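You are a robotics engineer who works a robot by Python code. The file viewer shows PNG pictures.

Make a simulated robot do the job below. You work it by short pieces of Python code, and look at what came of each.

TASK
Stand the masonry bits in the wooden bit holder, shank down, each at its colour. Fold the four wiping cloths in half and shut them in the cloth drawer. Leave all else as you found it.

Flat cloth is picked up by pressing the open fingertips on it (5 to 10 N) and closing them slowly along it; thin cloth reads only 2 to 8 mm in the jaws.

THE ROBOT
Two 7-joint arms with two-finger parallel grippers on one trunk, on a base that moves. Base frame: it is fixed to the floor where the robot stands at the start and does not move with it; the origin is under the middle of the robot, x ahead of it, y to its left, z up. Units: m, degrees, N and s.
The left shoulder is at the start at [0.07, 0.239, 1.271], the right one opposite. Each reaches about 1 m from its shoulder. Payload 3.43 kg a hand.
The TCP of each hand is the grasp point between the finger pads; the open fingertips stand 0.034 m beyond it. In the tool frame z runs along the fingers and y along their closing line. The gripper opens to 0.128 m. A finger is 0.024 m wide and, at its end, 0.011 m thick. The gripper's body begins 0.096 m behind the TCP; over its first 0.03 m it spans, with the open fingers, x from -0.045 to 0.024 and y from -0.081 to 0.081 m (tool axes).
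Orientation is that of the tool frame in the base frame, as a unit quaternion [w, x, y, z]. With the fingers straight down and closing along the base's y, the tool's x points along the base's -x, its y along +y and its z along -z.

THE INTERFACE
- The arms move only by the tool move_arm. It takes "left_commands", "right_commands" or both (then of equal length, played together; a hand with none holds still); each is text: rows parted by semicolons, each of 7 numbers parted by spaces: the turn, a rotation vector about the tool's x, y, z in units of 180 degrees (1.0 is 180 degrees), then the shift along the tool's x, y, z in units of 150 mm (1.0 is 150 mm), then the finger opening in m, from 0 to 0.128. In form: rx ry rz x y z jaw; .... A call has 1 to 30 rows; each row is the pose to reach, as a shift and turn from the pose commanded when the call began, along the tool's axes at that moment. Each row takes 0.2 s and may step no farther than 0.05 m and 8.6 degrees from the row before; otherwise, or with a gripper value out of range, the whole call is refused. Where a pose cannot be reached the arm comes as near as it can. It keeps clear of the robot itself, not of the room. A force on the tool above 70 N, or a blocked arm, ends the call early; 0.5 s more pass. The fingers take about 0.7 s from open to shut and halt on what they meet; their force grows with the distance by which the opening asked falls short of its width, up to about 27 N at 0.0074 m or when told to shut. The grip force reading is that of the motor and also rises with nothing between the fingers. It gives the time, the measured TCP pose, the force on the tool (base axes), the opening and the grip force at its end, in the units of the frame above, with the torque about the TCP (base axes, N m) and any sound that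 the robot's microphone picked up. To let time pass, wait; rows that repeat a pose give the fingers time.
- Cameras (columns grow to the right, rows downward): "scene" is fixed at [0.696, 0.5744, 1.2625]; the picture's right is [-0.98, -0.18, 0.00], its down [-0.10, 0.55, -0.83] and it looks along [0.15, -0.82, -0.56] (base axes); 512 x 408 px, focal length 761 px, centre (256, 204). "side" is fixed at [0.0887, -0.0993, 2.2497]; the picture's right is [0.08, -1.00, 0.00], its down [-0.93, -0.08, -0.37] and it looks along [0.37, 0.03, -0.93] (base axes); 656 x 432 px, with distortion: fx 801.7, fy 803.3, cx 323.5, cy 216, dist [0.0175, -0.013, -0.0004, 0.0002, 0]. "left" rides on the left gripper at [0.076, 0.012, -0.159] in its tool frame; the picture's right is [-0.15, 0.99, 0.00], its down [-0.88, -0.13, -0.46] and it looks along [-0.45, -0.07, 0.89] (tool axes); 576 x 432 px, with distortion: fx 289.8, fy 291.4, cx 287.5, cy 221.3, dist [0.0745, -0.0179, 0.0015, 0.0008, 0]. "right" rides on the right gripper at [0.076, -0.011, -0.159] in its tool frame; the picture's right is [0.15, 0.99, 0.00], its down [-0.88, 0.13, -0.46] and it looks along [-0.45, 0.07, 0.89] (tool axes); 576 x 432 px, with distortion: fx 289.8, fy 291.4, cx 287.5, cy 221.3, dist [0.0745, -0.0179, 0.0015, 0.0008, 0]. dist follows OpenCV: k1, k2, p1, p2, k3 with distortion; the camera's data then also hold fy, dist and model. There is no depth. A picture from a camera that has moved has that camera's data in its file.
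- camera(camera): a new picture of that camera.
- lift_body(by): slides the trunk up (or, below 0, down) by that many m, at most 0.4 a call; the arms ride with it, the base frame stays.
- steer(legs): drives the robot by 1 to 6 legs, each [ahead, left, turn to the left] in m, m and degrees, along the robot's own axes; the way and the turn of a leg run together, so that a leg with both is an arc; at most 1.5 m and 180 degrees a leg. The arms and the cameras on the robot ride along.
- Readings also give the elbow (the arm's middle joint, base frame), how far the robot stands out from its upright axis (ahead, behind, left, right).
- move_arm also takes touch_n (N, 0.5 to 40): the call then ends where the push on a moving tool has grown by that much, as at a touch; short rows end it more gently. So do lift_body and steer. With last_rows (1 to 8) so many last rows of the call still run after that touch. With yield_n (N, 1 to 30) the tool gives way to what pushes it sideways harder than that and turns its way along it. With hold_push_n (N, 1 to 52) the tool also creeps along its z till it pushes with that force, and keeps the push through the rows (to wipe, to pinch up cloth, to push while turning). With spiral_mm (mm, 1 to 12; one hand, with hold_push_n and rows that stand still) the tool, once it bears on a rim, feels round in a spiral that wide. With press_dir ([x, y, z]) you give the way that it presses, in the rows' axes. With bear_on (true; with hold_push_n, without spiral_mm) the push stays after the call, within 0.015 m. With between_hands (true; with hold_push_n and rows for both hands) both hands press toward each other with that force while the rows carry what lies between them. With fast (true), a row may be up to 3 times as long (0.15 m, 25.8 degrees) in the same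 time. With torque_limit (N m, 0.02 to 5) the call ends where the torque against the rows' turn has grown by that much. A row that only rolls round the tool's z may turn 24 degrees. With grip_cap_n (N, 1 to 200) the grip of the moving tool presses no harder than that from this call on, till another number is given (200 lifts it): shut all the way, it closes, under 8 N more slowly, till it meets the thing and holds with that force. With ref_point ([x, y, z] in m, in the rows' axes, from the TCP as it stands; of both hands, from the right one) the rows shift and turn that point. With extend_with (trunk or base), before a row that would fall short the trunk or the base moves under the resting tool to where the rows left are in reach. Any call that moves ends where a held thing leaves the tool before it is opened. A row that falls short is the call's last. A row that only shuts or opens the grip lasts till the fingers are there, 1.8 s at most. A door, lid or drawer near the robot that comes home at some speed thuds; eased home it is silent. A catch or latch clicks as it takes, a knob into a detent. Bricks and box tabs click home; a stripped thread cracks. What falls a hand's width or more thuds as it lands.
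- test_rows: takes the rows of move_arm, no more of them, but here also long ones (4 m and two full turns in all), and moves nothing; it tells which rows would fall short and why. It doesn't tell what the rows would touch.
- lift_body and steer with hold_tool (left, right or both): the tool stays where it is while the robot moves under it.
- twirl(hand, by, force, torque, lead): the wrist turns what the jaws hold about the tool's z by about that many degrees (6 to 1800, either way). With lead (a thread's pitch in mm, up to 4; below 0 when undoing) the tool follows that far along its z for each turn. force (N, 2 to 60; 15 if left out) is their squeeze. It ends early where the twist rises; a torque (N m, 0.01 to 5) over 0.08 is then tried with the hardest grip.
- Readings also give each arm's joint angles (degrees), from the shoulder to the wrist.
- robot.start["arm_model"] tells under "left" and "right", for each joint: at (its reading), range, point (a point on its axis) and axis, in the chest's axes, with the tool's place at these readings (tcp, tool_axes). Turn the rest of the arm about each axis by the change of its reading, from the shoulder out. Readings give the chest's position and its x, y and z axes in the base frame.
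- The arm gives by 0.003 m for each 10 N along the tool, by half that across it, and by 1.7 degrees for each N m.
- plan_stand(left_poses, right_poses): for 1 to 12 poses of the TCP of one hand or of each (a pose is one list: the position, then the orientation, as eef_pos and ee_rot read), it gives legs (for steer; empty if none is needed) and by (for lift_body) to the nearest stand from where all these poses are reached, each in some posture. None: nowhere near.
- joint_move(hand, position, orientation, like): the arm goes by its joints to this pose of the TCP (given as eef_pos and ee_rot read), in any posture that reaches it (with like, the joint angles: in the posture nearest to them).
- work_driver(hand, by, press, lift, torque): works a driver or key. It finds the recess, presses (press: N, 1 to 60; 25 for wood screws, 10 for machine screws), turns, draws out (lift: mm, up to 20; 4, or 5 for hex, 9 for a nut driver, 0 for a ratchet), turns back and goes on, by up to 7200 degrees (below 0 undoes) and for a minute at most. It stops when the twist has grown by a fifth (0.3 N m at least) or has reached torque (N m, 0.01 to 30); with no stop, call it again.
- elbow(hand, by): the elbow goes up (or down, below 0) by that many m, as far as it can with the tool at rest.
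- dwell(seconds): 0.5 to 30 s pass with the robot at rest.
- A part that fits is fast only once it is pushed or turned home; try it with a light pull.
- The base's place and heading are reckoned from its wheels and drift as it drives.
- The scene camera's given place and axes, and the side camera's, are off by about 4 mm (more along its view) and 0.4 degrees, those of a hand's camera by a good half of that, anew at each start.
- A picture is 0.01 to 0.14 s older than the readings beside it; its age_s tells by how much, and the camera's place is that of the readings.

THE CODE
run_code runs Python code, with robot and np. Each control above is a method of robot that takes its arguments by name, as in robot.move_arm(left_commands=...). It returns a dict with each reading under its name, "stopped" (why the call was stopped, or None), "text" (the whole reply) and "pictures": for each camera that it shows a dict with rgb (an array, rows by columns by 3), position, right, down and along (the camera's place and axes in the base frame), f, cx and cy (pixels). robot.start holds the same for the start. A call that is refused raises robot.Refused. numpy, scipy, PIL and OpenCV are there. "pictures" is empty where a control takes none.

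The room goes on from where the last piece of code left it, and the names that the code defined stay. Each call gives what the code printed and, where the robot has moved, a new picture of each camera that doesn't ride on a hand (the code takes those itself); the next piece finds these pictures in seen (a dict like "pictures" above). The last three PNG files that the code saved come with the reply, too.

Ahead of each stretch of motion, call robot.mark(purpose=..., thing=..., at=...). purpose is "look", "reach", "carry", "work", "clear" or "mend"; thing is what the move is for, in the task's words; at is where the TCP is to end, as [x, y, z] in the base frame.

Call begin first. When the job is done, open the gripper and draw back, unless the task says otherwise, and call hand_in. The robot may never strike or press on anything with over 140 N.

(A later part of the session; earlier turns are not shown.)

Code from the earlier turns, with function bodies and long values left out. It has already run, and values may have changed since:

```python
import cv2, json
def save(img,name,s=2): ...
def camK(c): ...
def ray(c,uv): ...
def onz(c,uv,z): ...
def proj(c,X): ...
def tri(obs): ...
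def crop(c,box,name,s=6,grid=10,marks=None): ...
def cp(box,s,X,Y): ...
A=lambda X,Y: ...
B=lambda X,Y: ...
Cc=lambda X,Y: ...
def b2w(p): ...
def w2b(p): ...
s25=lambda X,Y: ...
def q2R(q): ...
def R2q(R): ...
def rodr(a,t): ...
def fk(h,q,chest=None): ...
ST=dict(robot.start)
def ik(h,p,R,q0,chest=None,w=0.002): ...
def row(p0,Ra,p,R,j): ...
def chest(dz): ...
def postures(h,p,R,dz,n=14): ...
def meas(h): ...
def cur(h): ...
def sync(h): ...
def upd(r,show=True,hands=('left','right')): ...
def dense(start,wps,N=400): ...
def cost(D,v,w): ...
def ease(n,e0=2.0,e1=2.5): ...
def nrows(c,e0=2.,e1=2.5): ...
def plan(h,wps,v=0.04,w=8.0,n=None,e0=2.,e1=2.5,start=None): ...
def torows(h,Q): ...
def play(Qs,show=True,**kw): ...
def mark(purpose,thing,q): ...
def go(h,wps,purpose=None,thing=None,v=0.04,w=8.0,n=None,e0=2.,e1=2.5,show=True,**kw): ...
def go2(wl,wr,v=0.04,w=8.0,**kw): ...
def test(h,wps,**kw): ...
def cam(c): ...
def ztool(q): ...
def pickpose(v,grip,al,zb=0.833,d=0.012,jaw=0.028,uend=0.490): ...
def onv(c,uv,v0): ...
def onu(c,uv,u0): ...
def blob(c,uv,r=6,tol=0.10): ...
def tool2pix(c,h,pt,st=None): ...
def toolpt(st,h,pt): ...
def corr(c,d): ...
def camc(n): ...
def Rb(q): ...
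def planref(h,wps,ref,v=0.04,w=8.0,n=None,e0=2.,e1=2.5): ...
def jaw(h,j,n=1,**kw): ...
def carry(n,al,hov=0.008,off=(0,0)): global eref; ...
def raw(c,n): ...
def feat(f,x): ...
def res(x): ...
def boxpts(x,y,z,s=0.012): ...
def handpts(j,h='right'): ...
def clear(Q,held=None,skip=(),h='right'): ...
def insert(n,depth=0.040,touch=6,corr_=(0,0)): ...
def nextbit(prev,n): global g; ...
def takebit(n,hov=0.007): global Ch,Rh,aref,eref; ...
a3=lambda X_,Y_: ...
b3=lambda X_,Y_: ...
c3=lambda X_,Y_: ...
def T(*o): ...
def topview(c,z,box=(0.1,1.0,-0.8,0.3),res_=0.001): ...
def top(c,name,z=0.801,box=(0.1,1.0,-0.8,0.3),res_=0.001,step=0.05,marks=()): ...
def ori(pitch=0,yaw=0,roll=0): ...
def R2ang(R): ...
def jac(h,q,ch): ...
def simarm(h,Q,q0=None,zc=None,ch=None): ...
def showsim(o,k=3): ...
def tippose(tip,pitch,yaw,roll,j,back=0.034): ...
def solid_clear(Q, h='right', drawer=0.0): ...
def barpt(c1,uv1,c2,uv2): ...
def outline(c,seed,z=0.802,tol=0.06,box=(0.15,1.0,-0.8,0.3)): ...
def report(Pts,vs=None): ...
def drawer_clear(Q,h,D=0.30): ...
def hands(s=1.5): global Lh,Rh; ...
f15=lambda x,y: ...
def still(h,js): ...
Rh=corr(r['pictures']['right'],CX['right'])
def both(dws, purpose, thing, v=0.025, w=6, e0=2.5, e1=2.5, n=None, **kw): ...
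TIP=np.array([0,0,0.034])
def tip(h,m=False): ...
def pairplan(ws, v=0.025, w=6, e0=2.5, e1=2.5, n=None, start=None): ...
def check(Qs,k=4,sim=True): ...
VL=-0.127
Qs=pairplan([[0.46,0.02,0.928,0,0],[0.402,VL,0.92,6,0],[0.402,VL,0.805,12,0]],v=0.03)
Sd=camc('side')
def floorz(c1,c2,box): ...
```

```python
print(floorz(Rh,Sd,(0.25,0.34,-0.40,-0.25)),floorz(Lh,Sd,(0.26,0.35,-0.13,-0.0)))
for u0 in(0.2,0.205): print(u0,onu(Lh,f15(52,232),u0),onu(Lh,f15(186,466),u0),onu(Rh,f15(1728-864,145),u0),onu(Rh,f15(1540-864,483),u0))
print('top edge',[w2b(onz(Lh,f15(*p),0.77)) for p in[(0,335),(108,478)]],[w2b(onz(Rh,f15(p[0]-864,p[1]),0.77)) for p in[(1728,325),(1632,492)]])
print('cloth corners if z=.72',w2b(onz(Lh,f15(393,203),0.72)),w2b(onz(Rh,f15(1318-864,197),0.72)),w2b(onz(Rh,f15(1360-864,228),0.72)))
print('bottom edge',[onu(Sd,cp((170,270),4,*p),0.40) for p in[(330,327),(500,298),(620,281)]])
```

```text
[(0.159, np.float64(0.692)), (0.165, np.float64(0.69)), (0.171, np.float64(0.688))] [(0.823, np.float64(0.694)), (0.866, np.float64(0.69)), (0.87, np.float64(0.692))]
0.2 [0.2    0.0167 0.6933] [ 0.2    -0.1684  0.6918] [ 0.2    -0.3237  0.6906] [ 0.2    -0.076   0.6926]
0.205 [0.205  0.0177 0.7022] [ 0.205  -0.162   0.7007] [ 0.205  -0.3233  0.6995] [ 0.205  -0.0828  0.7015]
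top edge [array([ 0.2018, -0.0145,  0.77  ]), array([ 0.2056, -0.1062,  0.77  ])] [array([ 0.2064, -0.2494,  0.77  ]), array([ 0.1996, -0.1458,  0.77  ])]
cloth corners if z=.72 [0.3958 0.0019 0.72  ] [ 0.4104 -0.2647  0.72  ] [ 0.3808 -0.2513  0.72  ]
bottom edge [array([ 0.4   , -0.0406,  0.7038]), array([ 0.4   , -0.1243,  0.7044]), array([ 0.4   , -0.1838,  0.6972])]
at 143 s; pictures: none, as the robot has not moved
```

```python
FL=0.692
Qs=pairplan([[0.385,VL,0.778,12,0],[0.335,VL,0.768,12,0],[0.262,VL,FL+0.014,12,0]],v=0.016,e0=2,e1=2)
mark('carry','yellow wiping cloth',Qs['right'][-1]);play(Qs)
hands();Sd=camc('side');crop(Sd,(170,270,420,432),'a.png',4,grid=20)
```

```text
t 146.6 stopped None chest z 1.4314 []
  left [  0.2523  -0.0246   0.7393  11.9386 -90.4518  -0.1093   0.0023] F [ 0.8 -2.5  1.3] grip 22.8 elb [0.319 0.284 1.053] q [24.8, 19.8, -101.6, 104.8, 9.5, -85.8, 23.8]
  right [ 0.2529 -0.2314  0.7408 11.7597 90.1159 -0.1909  0.0032] F [-0.2  2.9 -0.1] grip 26.3 elb [ 0.086 -0.518  1.106] q [24.1, 38.3, -93.1, 109.7, 11.3, -68.5, -15.7]
at 147 s; pictures: scene, side, hands.png, a.png
```

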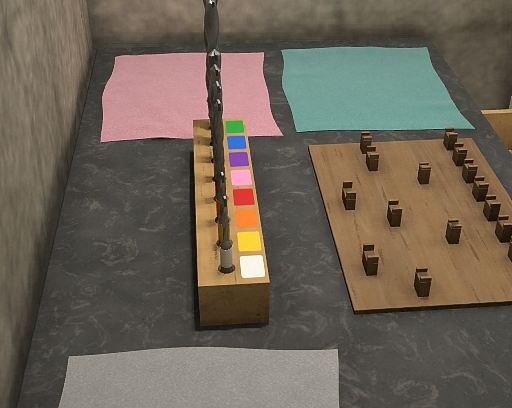

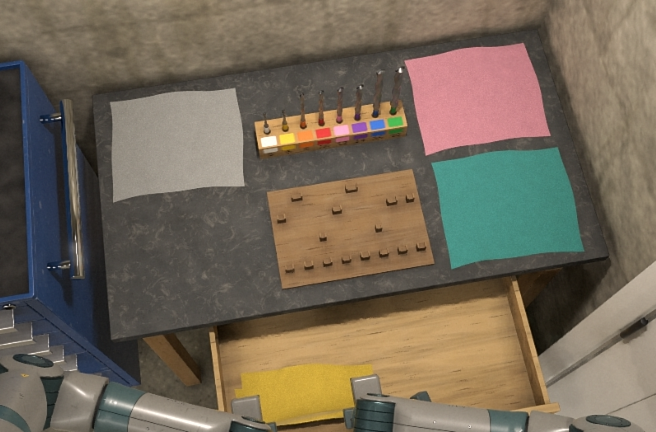

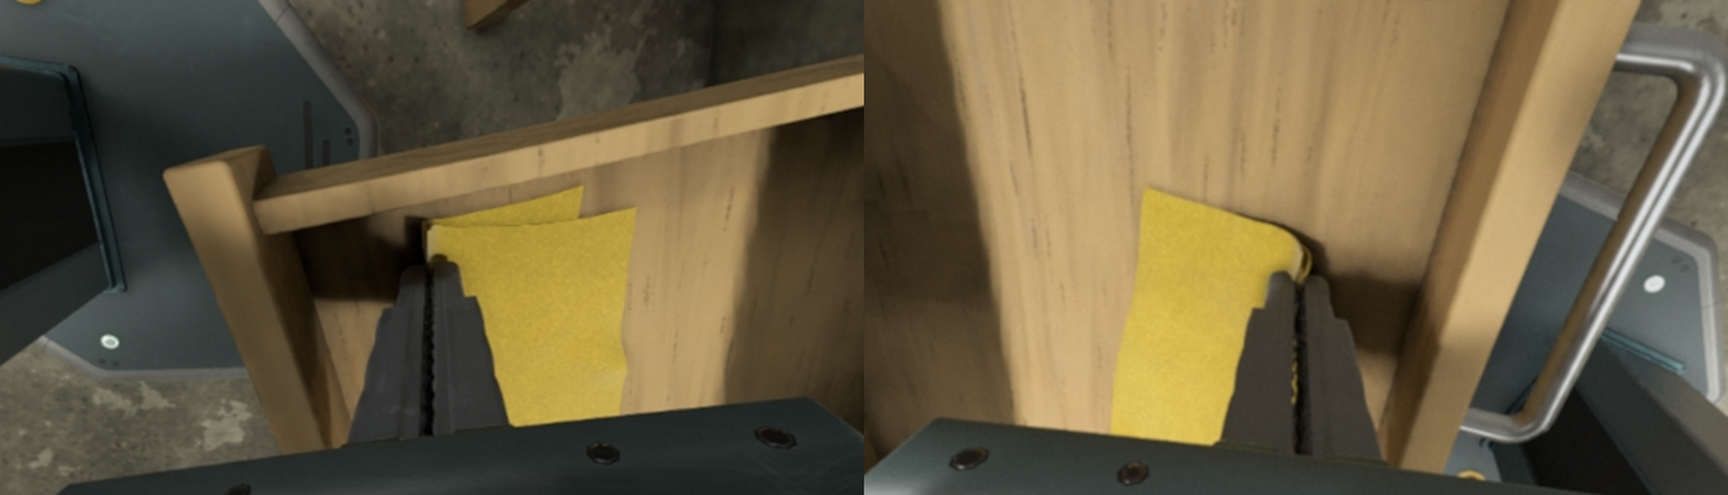

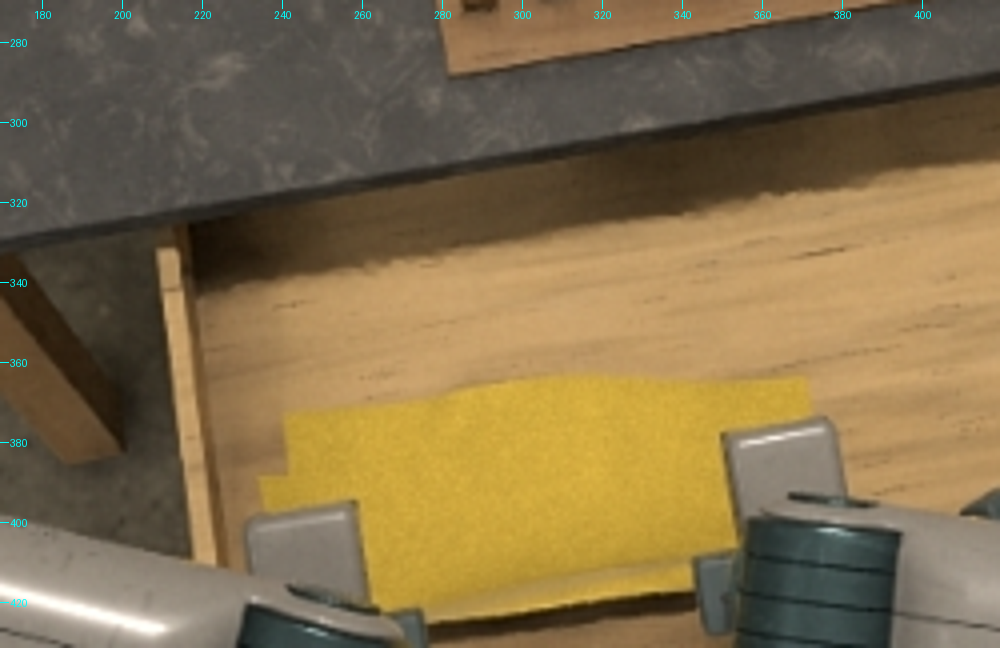

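```python
def camat(c,qnow,q):
    Rn,Rq=ori(*qnow[3:6]),ori(*q[3:6]);M=Rq@Rn.T;o=dict(c)
    o['position']=b2w(q[:3])+M@(c['position']-b2w(qnow[:3]))
    for k in('right','down','along'): o[k]=M@c[k]
    return o
Lp=camat(Lh,meas('left'),[0.5796,0.1466,0.8353,0.34,-89.7,0.12]);Rp=camat(Rh,meas('right'),[0.5791,-0.0576,0.8356,0.11,89.9,0.23])
print('pinch left',[w2b(onz(Lp,f15(*p),0.802)) for p in[(229,244),(677,199)]],'right',[w2b(onz(Rp,f15(p[0]-864,p[1]),0.802)) for p in[(1110,204),(1484,276)]])
print('laid left top,bottom',[w2b(onz(Lh,f15(*p),z)) for p,z in[((636,208),0.697),((582,186),0.694)]],'right top',w2b(onz(Rh,f15(1146-864,187),0.697)))
crop(Lh,(260,100,450,290),'b.png',5);crop(Rh,(150,100,340,290),'c.png',5)
```

```text
pinch left [array([0.4925, 0.181 , 0.802 ]), array([0.6855, 0.1717, 0.802 ])] right [array([ 0.6646, -0.0883,  0.802 ]), array([ 0.495 , -0.0812,  0.802 ])]
laid left top,bottom [array([ 0.3661, -0.0103,  0.697 ]), array([0.3394, 0.0051, 0.694 ])] right top [ 0.3424 -0.266   0.697 ]
at 147 s; pictures: b.png, c.png
```

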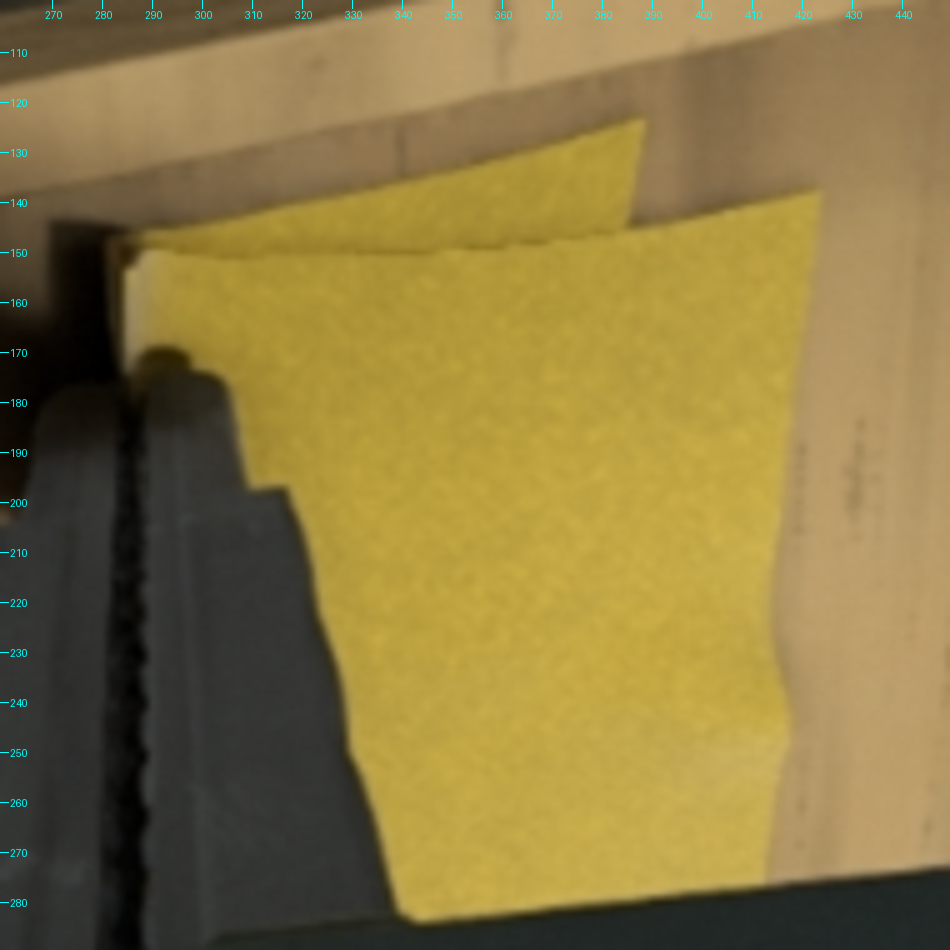

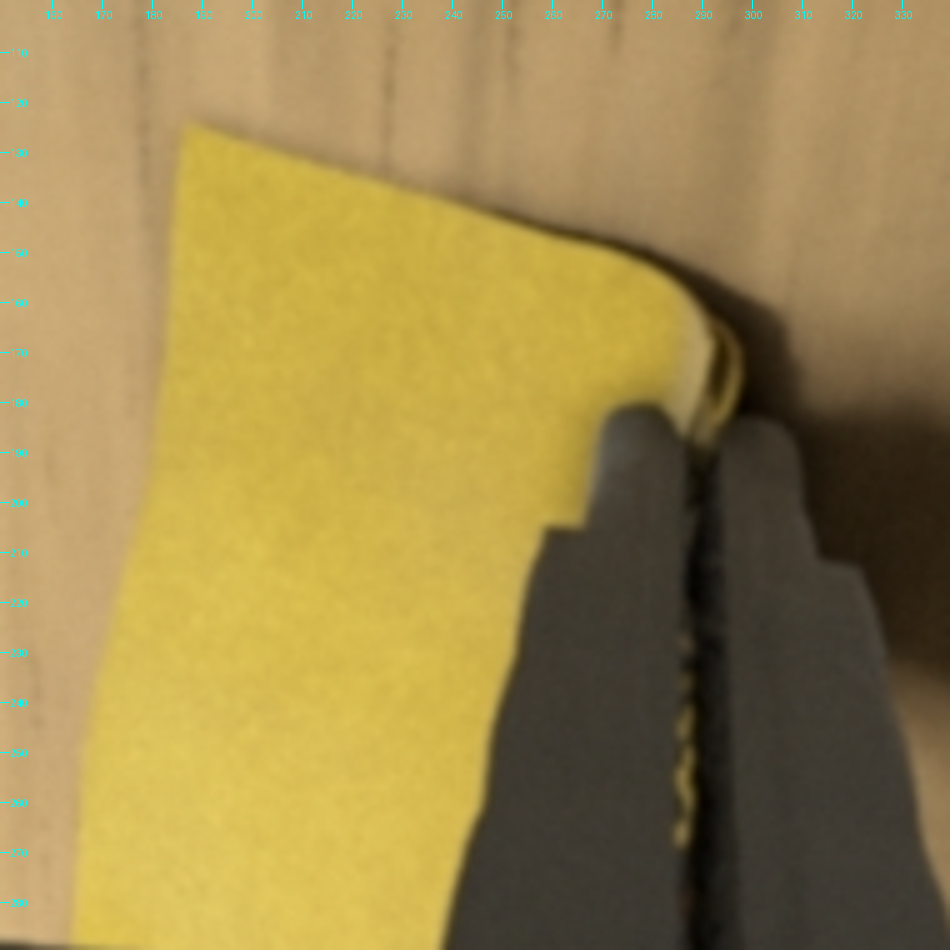

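```python
def release(thing,j=0.026):
    mark('clear',thing,cur('right'));return play({h:still(h,[j]) for h in('left','right')},show=False)
release('yellow wiping cloth')
both([[0.0,0,0.04,0,0],[0.012,0,0.09,0,0]],'clear','yellow wiping cloth',v=0.03)
hands();Sd=camc('side');top(Sd,'a.png',z=0.697,box=(0.15,0.5,-0.35,0.08),res_=0.0005)
```

```text
t 149.9 stopped None chest z 1.4305 []
  left [  0.2662  -0.0226   0.829   11.7789 -90.4494  -0.0876   0.0262] F [0.2 0.6 1.4] grip 0.1 elb [0.348 0.289 1.07 ] q [29.0, 21.8, -99.1, 119.8, 14.4, -98.4, 24.0]
  right [ 0.2671 -0.2301  0.8306 11.6899 90.1254 -0.0988  0.026 ] F [0.3 0.5 0.3] grip 0.0 elb [ 0.102 -0.539  1.129] q [28.7, 41.1, -90.6, 124.1, 17.0, -80.3, -16.1]
at 150 s; pictures: scene, side, hands.png, a.png
```

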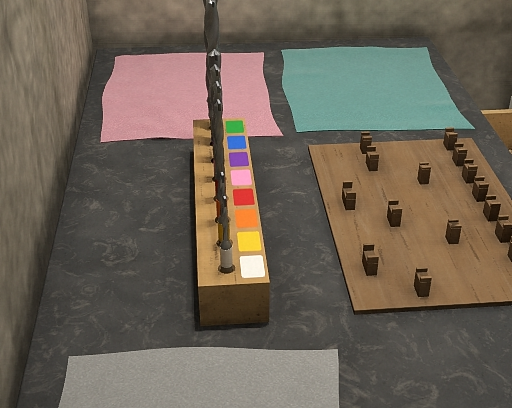

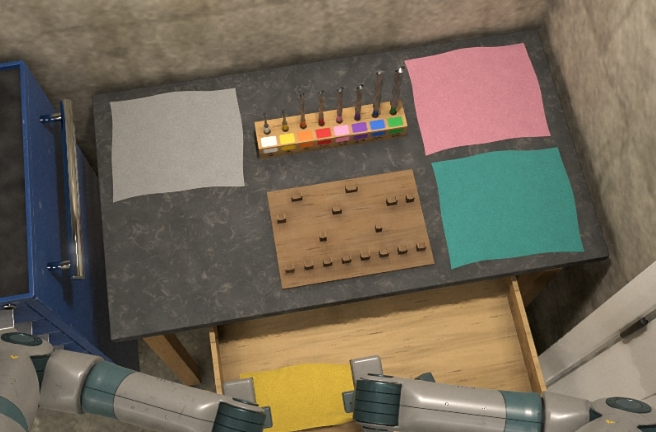

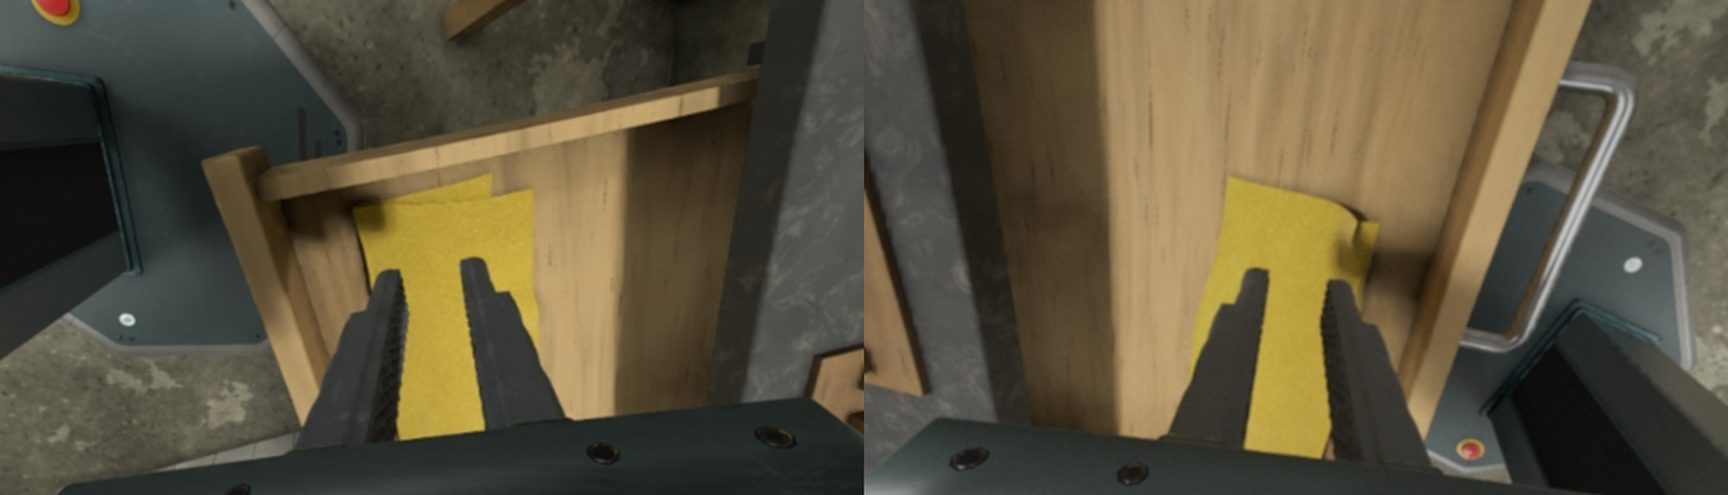

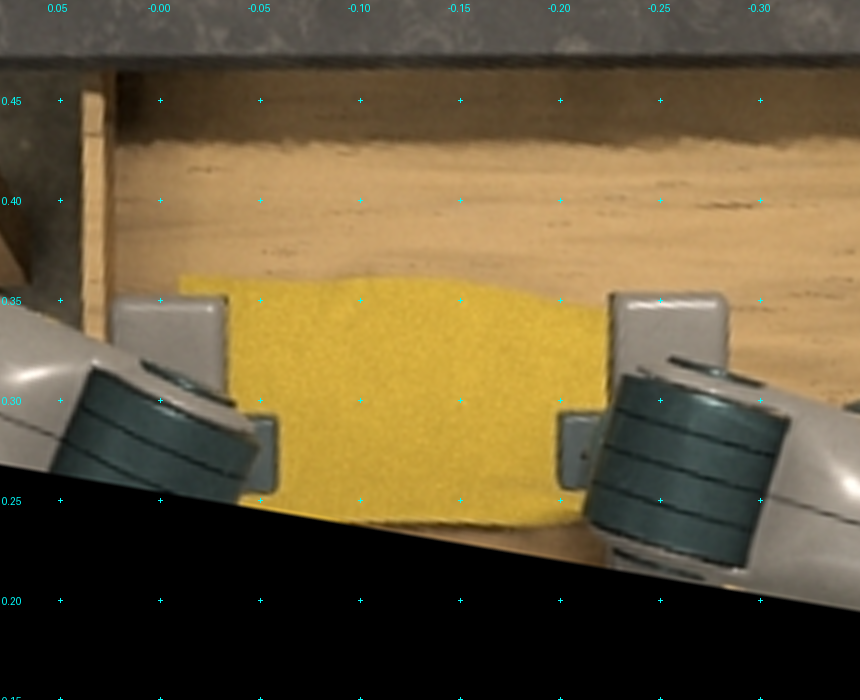

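```python
print('before',[w2b(onz(Lh,f15(*p),z)) for p,z in[((533,190),0.697),((490,173),0.694),((353,208),0.70)]])
sync('left')
a=tippose([0.277,-0.036,FL+0.011],0,-90,0,0.0,0.0)
go('left',[a+[0,0,0.04,0,0,0,0.0],a],'mend','yellow wiping cloth',v=0.03)
q=cur('left');e=q.copy();e[0]-=0.021;e[1]+=0.003
Q=[q]*5+list(plan('left',[e],v=0.005,e0=1,e1=1))
mark('mend','yellow wiping cloth',e);play({'left':Q},hold_push_n=3)
Lh=camc('left');crop(Lh,(200,90,480,300),'a.png',4)
```

```text
before [array([ 0.365, -0.008,  0.697]), array([0.3372, 0.0078, 0.694 ]), array([0.2446, 0.0045, 0.7   ])]
t 152.1 stopped stopped in row 7 (left hand): the force on the tool passed its limit at 74 N (the readings are from after the stop); the commanded pose is now the measured one chest z 1.4297 []
  left [  0.2789  -0.0392   0.7319  -0.0075 -90.1086   0.5728   0.    ] F [0.1 1.6 6.3] grip 19.7 elb [0.344 0.277 1.064] q [28.2, 20.1, -95.5, 99.9, 26.8, -79.1, 14.5]
t 154.5 stopped None chest z 1.4307 []
  left [  0.2575  -0.0347   0.7321   0.363  -90.1077   0.2798   0.    ] F [ 1.1 -0.5  3.3] grip 19.8 elb [0.333 0.282 1.059] q [26.5, 20.1, -96.3, 101.4, 24.3, -79.9, 16.2]
at 154 s; hardest force stop 74 N; pictures: scene, side, a.png
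```

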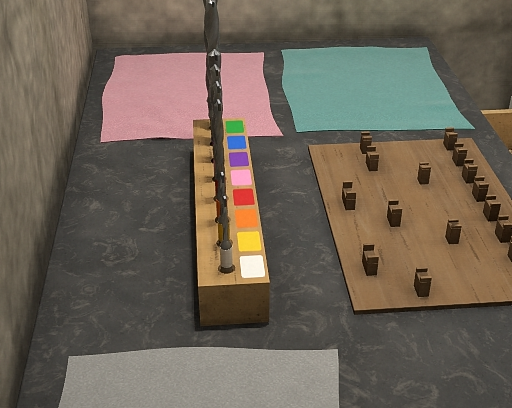

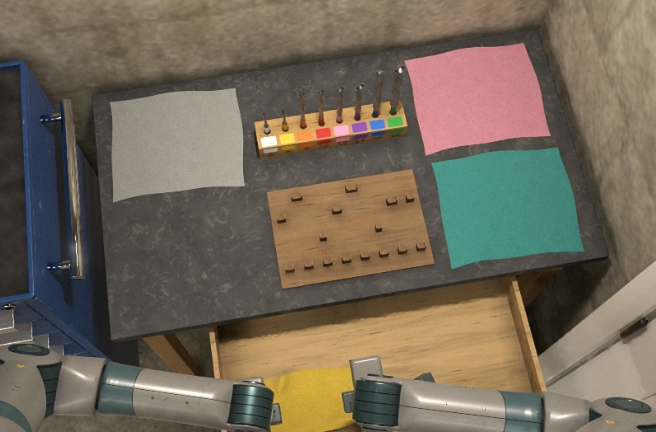

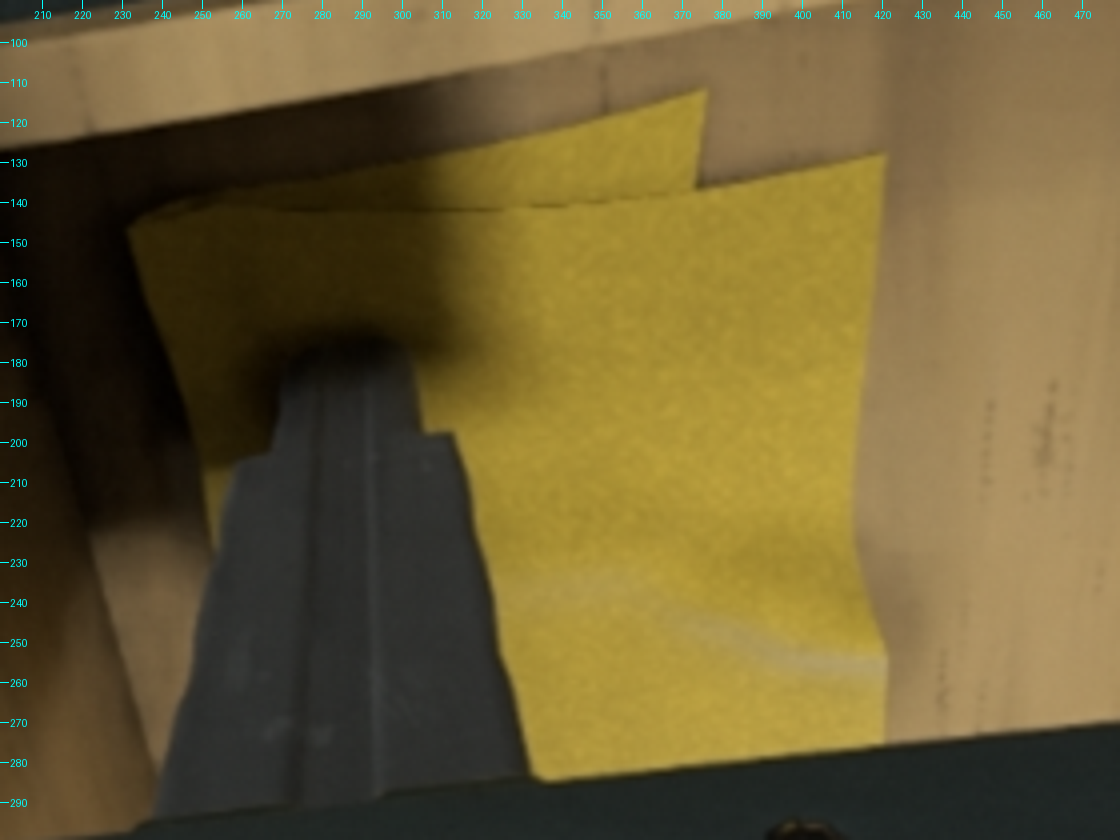

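```python
def tp(u,v,z,pitch,yaw,roll,j): return tippose([u,v,z],pitch,yaw,roll,j,0.034)
def safe(Qs,minz=0.002):
    for h,Q in Qs.items():
        c={**solid_clear(Q[1:],h),**drawer_clear(Q[1:],h)}
        bad={n:x for n,x in c.items() if x[0]<minz}
        assert not bad,(h,bad)
        assert clear(Q,h=h)[0]>0.01
    return Qs
BZ=0.8015
sync('left');q=cur('left');t0=tip('left')
w=[tp(t0[0],t0[1],0.76,0,-90,0,0),tp(0.36,0.01,0.87,0,-90,0,0),tp(0.62,0.051,0.87,0,-90,0,0),tp(0.742,0.051,0.86,0,-90,0,0),tp(0.742,0.051,BZ+0.005,0,-90,0,0)]
Qs={'left':plan('left',w,e1=3.5)}
assert check(Qs,k=6);safe(Qs)
mark('reach','grey wiping cloth',w[-1]);play(Qs)
hands()
```

```text
left 18 {'bench': (0.005, 17.0), 'front': (0.029, 0.0), 'sideL': (0.034, 1.7), 'floor': (0.012, 0.0)} bits (np.float64(0.1287), 'white') elbow v min 0.241 max 0.363 err 0.000
   0 [ 27.  21. -96. 104.  25. -82.  17.] elb [0.339 0.283 1.063] wr [ 0.257 -0.035  0.984] err 0.000
   6 [ 43.  34. -85. 119.  46. -89.   8.] elb [0.432 0.352 1.159] wr [0.408 0.016 1.133] err 0.000
   12 [ 55.  33. -79.  84.  62. -79. -24.] elb [0.483 0.336 1.219] wr [0.643 0.049 1.137] err 0.000
   17 [ 56.  20. -78.  48.  66. -69. -47.] elb [0.496 0.241 1.208] wr [0.742 0.051 1.077] err 0.000
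every row is in reach
t 159.4 stopped None chest z 1.4327 []
  left [  0.7417   0.0516   0.8382  -0.2309 -90.0181   0.1115   0.    ] F [-0.1 -0.4  0.9] grip 19.6 elb [0.492 0.245 1.207] q [55.6, 20.6, -76.2, 48.6, 64.8, -69.7, -46.8]
at 159 s; pictures: scene, side, hands.png
```

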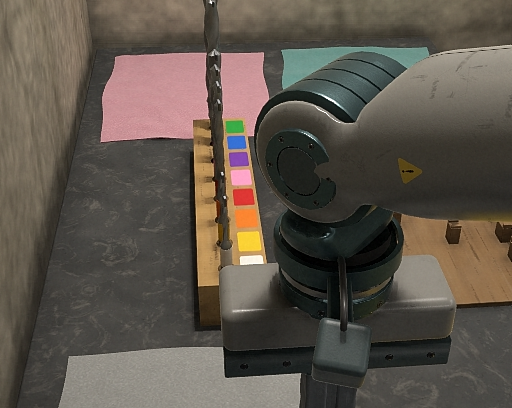

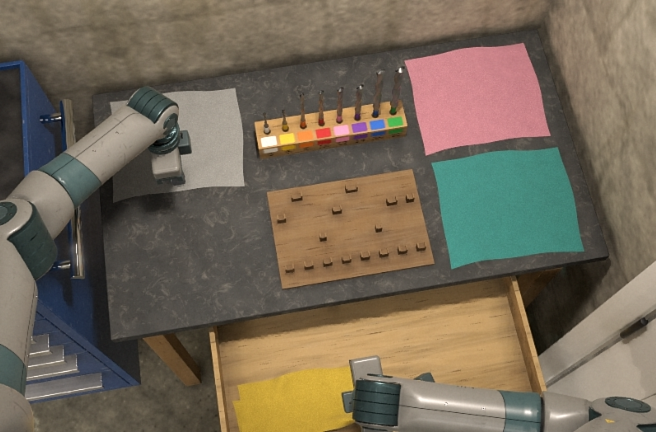

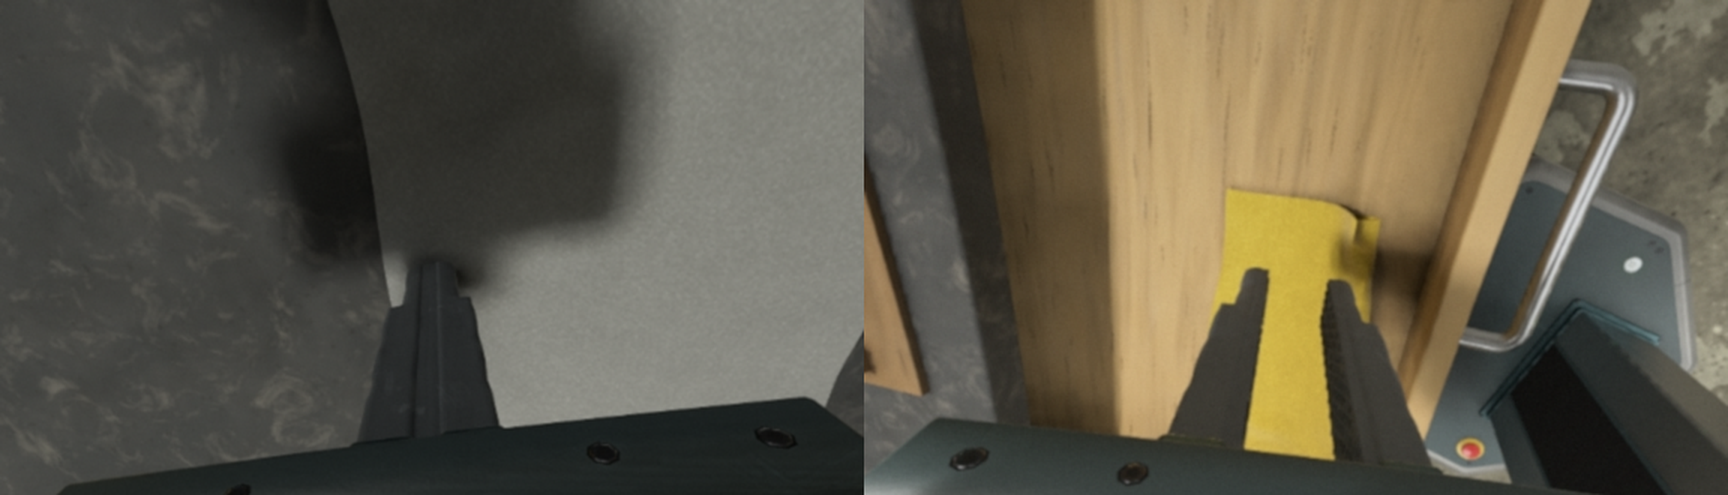

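```python
sync('left');q=cur('left');e=q.copy();e[0]-=0.238;e[1]-=0.004;e[4]+=2.3
Q=[q]*4+list(plan('left',[e],v=0.018,e0=3,e1=3))
mark('carry','grey wiping cloth',e);play({'left':Q},hold_push_n=5)
hands();Sd=camc('side');top(Sd,'a.png',box=(0.4,1.0,-0.25,0.25),res_=0.0007)
```

```text
t 163.9 stopped None chest z 1.4328 []
  left [  0.506    0.0469   0.8355   0.3222 -87.8169  -0.0352   0.    ] F [ 4.6 -0.7  6. ] grip 19.7 elb [0.423 0.365 1.159] q [41.1, 35.2, -79.5, 100.3, 47.3, -78.9, -7.5]
at 164 s; pictures: scene, side, hands.png, a.png
```

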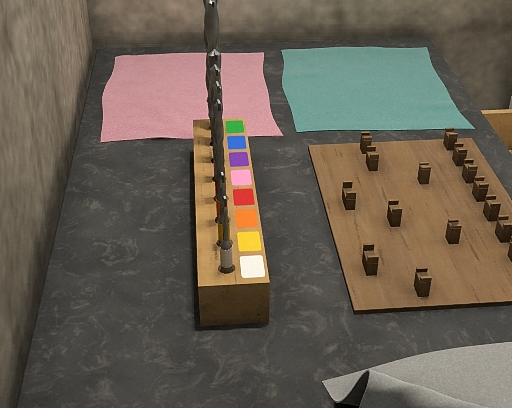

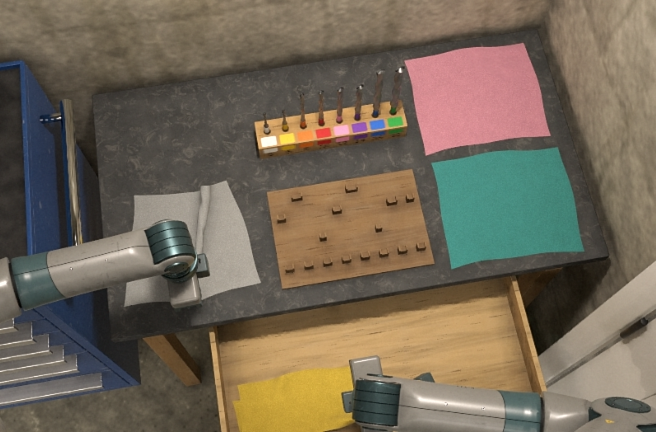

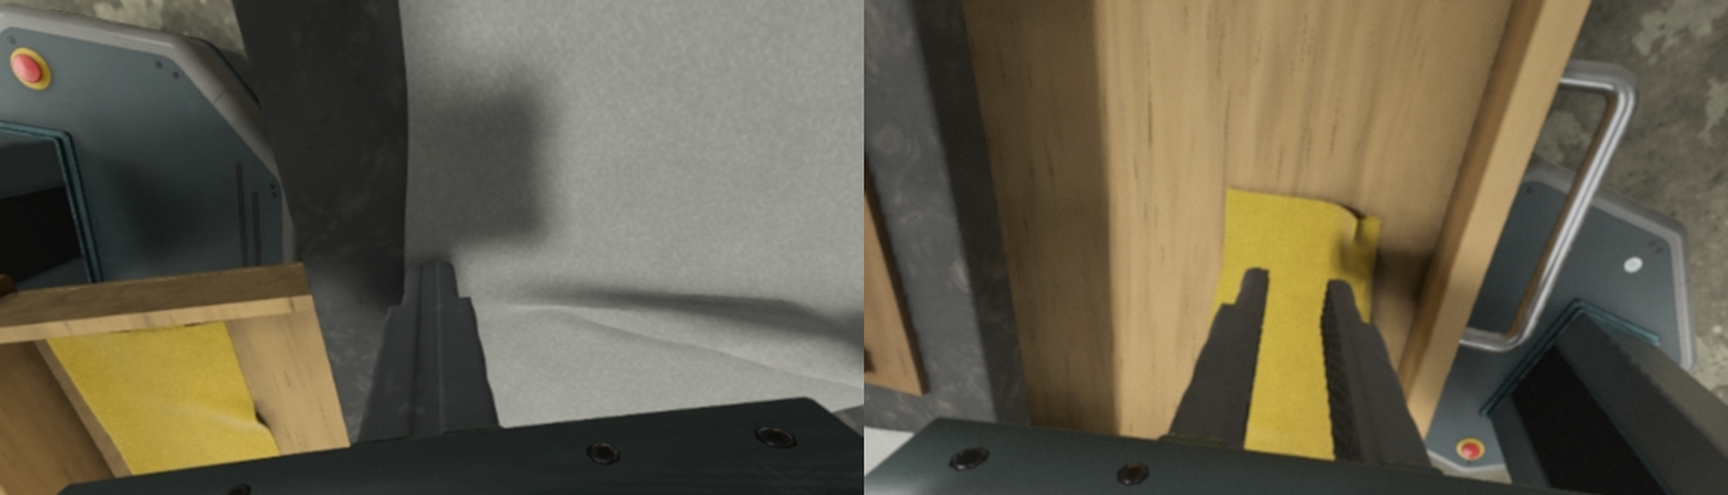

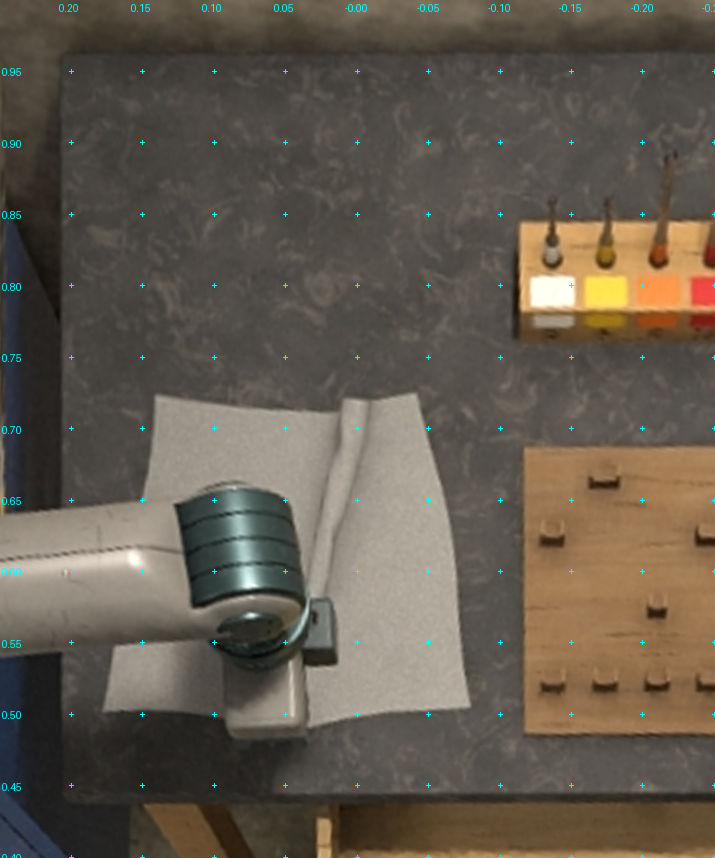

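```python
def pair(wl,wr,v=0.04,w=8,e0=2.,e1=3.5):
    n=max(len(plan('left',wl,v,w,None,e0,e1)),len(plan('right',wr,v,w,None,e0,e1)))
    return {'left':plan('left',wl,v,w,n,e0,e1),'right':plan('right',wr,v,w,n,e0,e1)}
J=0.056
gl=tp(0.605,0.130,BZ+0.005,0,-99.5,0,J);gr=tp(0.607,-0.033,BZ+0.005,0,99.8,0,J)
up=lambda q,d:q+np.array([0,0,d,0,0,0,0])
sync('right');t0=tip('left')
wl=[tp(t0[0],t0[1],0.86,0,-89,0,0.0),up(gl,0.06),gl]
wr=[tp(0.36,-0.19,0.87,6,92,0,0.04),tp(0.50,-0.09,0.885,0,97,0,J),up(gr,0.06),gr]
Qs=pair(wl,wr)
# let the left hand lead
Qs['left']=plan('left',wl,n=len(Qs['right'])-2,e1=3.5);Qs['left']=np.vstack([Qs['left']]+[Qs['left'][-1]]*2)
print([round(float(np.linalg.norm(a[:2]-b[:2])),3) for a,b in zip(Qs['left'],Qs['right'])])
assert check(Qs,k=5)
for h in Qs: safe({h:Qs[h][1:]})
mark('mend','grey wiping cloth',gr);play(Qs);hands()
print(ST['left_moment'],ST['right_moment'])
```

```text
[0.354, 0.332, 0.312, 0.297, 0.283, 0.268, 0.252, 0.236, 0.215, 0.191, 0.171, 0.164, 0.163, 0.163]
left 14 {'bench': (0.005, 11.2)} bits (np.float64(0.2261), 'white') elbow v min 0.366 max 0.409 err 0.000
   0 [ 42.  35. -79. 101.  48. -80.  -7.] elb [0.427 0.366 1.162] wr [0.505 0.047 1.08 ] err 0.000
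   5 [ 48.  42. -77. 102.  56. -80. -21.] elb [0.445 0.402 1.209] wr [0.562 0.094 1.133] err 0.000
   10 [ 47.  41. -78.  88.  58. -72. -36.] elb [0.441 0.4   1.202] wr [0.605 0.13  1.08 ] err 0.000
   13 [ 46.  41. -79.  88.  57. -71. -36.] elb [0.441 0.399 1.2  ] wr [0.605 0.13  1.077] err 0.000
right 14 {'bench': (0.006, 12.9)} bits (np.float64(0.1293), 'white') elbow v min -0.535 max -0.236 err 0.000
   0 [ 30.  40. -90. 124.  20. -81. -17.] elb [ 0.116 -0.535  1.131] wr [ 0.234 -0.224  1.071] err 0.000
   5 [ 46.  21. -82. 107.  46. -92. -27.] elb [ 0.269 -0.442  1.151] wr [ 0.418 -0.139  1.147] err 0.000
   10 [ 54.  -4. -81.  62.  53. -83. -49.] elb [ 0.361 -0.28   1.188] wr [ 0.592 -0.041  1.126] err 0.000
   13 [ 52.  -9. -82.  47.  53. -75. -56.] elb [ 0.358 -0.236  1.182] wr [ 0.607 -0.033  1.077] err 0.000
every row is in reach
t 168.3 stopped None chest z 1.4327 []
  left [  0.6027   0.1304   0.8371  -0.5096 -99.4593  -0.057    0.0542] F [-0.1  0.1  1.1] grip 0.0 elb [0.436 0.4   1.197] q [45.6, 41.0, -77.6, 88.4, 57.1, -72.1, -35.8]
  right [ 0.6066 -0.033   0.8403  0.0702 99.5903 -0.2464  0.0556] F [0.1 0.3 0.4] grip 0.0 elb [ 0.353 -0.239  1.179] q [51.8, -8.8, -80.6, 48.7, 51.1, -76.3, -55.1]
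[-0.03, -0.02, 0.01] [-0.04, 0.01, 0.04]
at 168 s; pictures: scene, side, hands.png
```

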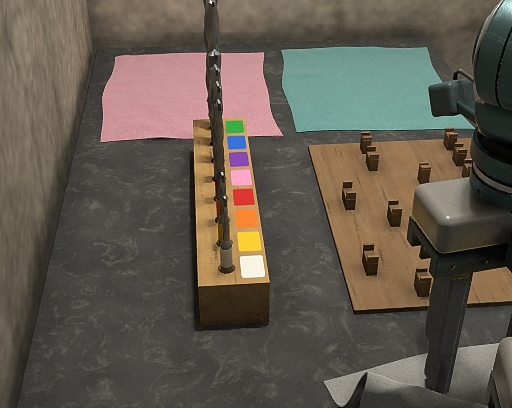

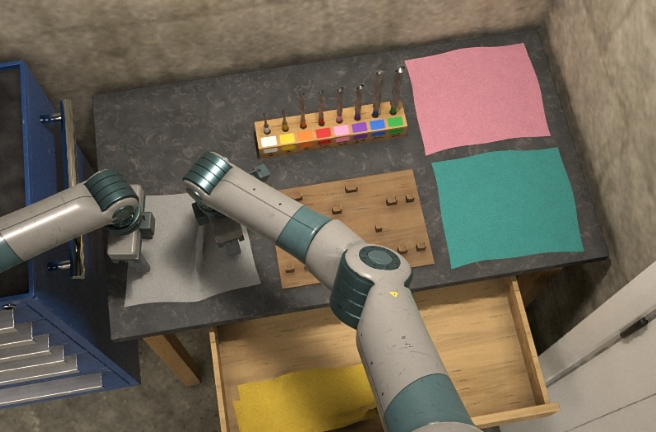

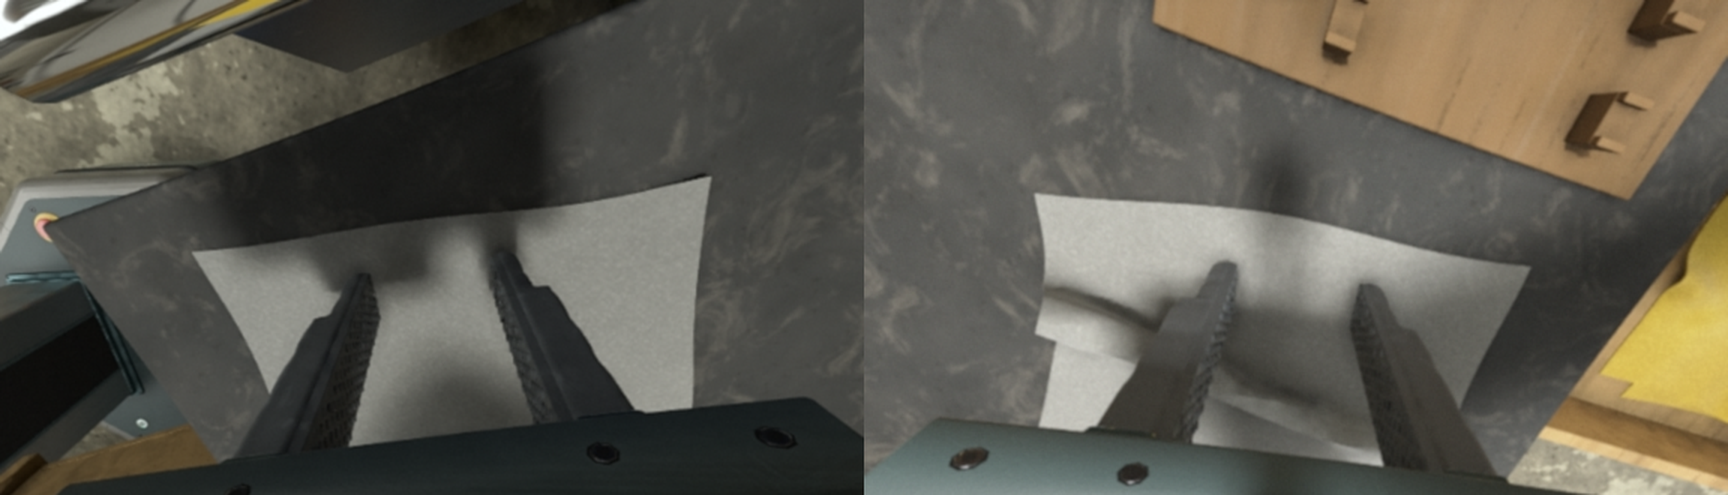

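```python
def edge_mid(c,pts,off=0,z=0.802):
    P_=[w2b(onz(c,f15(p[0]-off,p[1]),z)) for p in pts];d=P_[1]-P_[0]
    print(P_,'len %.4f'%np.linalg.norm(d),'ang %.1f'%np.degrees(np.arctan2(d[1],d[0])));return np.mean(P_,0),d/np.linalg.norm(d)
ml,dl=edge_mid(Lh,[(192,251),(711,176)]);mr,dr=edge_mid(Rh,[(1531,266),(1034,194)],864)
print('hand minus mid along edge',(tip('left',1)-ml)@dl,(tip('right',1)-mr)@dr)
sync('left');sync('right');M0={h:w2b(ST[h+'_moment']) for h in('left','right')}
BIAS=-0.003
Q={}
for h,m,d in(('left',ml,dl),('right',mr,dr)):
    q=cur(h);q[:3]+=d*(BIAS-(tip(h,1)-m)@d);q[3]=0;q[5]=0;q[2]=0.8385;Q[h]=[q]*6
mark('mend','grey wiping cloth',Q['right'][-1]);play(Q,hold_push_n=8)
for h in Q: print(h,w2b(ST[h+'_moment'])-M0[h])
```

```text
[array([0.5033, 0.1807, 0.802 ]), array([0.7244, 0.1421, 0.802 ])] len 0.2244 ang -9.9
[array([ 0.5067, -0.0804,  0.802 ]), array([ 0.7284, -0.0414,  0.802 ])] len 0.2251 ang 10.0
hand minus mid along edge -0.005941202580215502 -0.005983396514920639
t 169.6 stopped None chest z 1.4329 []
  left [  0.6052   0.1298   0.8353  -0.0339 -99.4596  -0.1586   0.0542] F [-0.6 -0.   8.3] grip 0.1 elb [0.437 0.397 1.196] q [45.6, 40.7, -77.6, 87.5, 56.9, -71.5, -36.2]
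  right [  0.609   -0.0326   0.8354  -0.     100.0999  -0.       0.0556] F [-2.9 -1.5  8.8] grip 0.1 elb [ 0.353 -0.231  1.18 ] q [51.8, -9.9, -80.3, 45.5, 51.4, -75.0, -57.3]
left [0.0981 0.0984 0.    ]
right [-0.1515 -0.1051 -0.03  ]
at 170 s; pictures: scene, side
```

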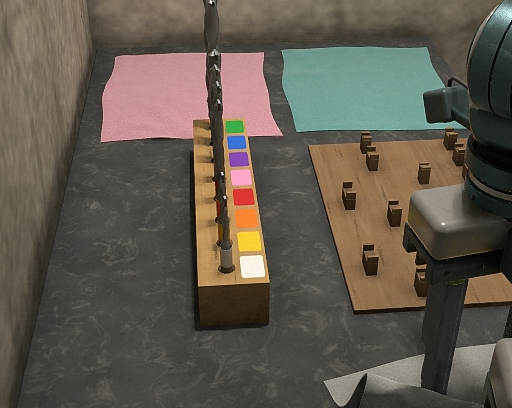

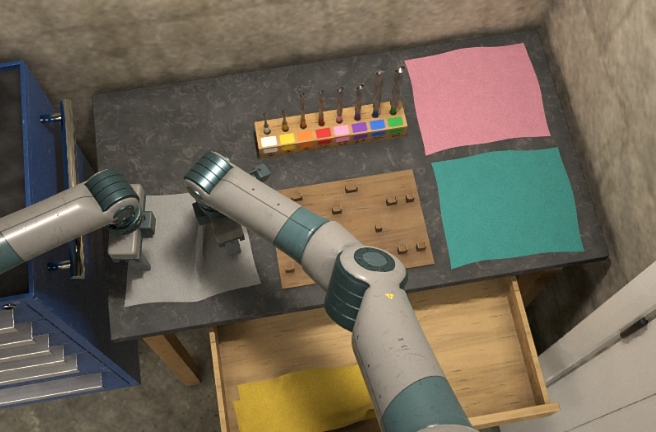

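```python
ql,qr=cur('left'),cur('right');el,er=ql.copy(),qr.copy()
el[:2]=[0.590,0.1478];el[4]=-89.7;er[:2]=[0.593,-0.0502];er[4]=90
Qs={'left':list(plan('left',[el],n=6))+[el],'right':list(plan('right',[er],n=6))+[er]}
mark('mend','grey wiping cloth',er);play(Qs,hold_push_n=8)
def balance(h):
    F=w2b(ST[h+'_ft_force'])-F0[h];M=w2b(ST[h+'_moment'])-M0[h];r=Rb(meas(h))@TIP
    return round(float((r[2]*F[0]-M[1])/F[2]-r[0]),4),F.round(1)
F0={'left':np.array([-0.1,0.1,1.1]),'right':np.array([0.1,0.3,0.4])}
print([balance(h) for h in('left','right')])
hands();Sd=camc('side');top(Sd,'a.png',box=(0.4,0.8,-0.25,0.25),res_=0.0007)
```

```text
t 171.8 stopped None chest z 1.4328 []
  left [  0.5924   0.1466   0.8354   0.2115 -89.4451  -0.2712   0.055 ] F [ 3.4 -2.3  8.4] grip 0.0 elb [0.423 0.417 1.195] q [43.0, 43.3, -75.6, 90.9, 55.4, -71.7, -25.9]
  right [ 0.5959 -0.0471  0.8355  0.363  89.8923  0.2798  0.0548] F [5.9 2.9 9. ] grip 0.0 elb [ 0.343 -0.26   1.166] q [50.1, -5.7, -78.9, 53.5, 49.1, -77.2, -44.9]
[(-0.0438, array([ 3.5, -2.4,  7.3])), (-0.029, array([5.8, 2.6, 8.6]))]
at 172 s; pictures: scene, side, hands.png, a.png
```

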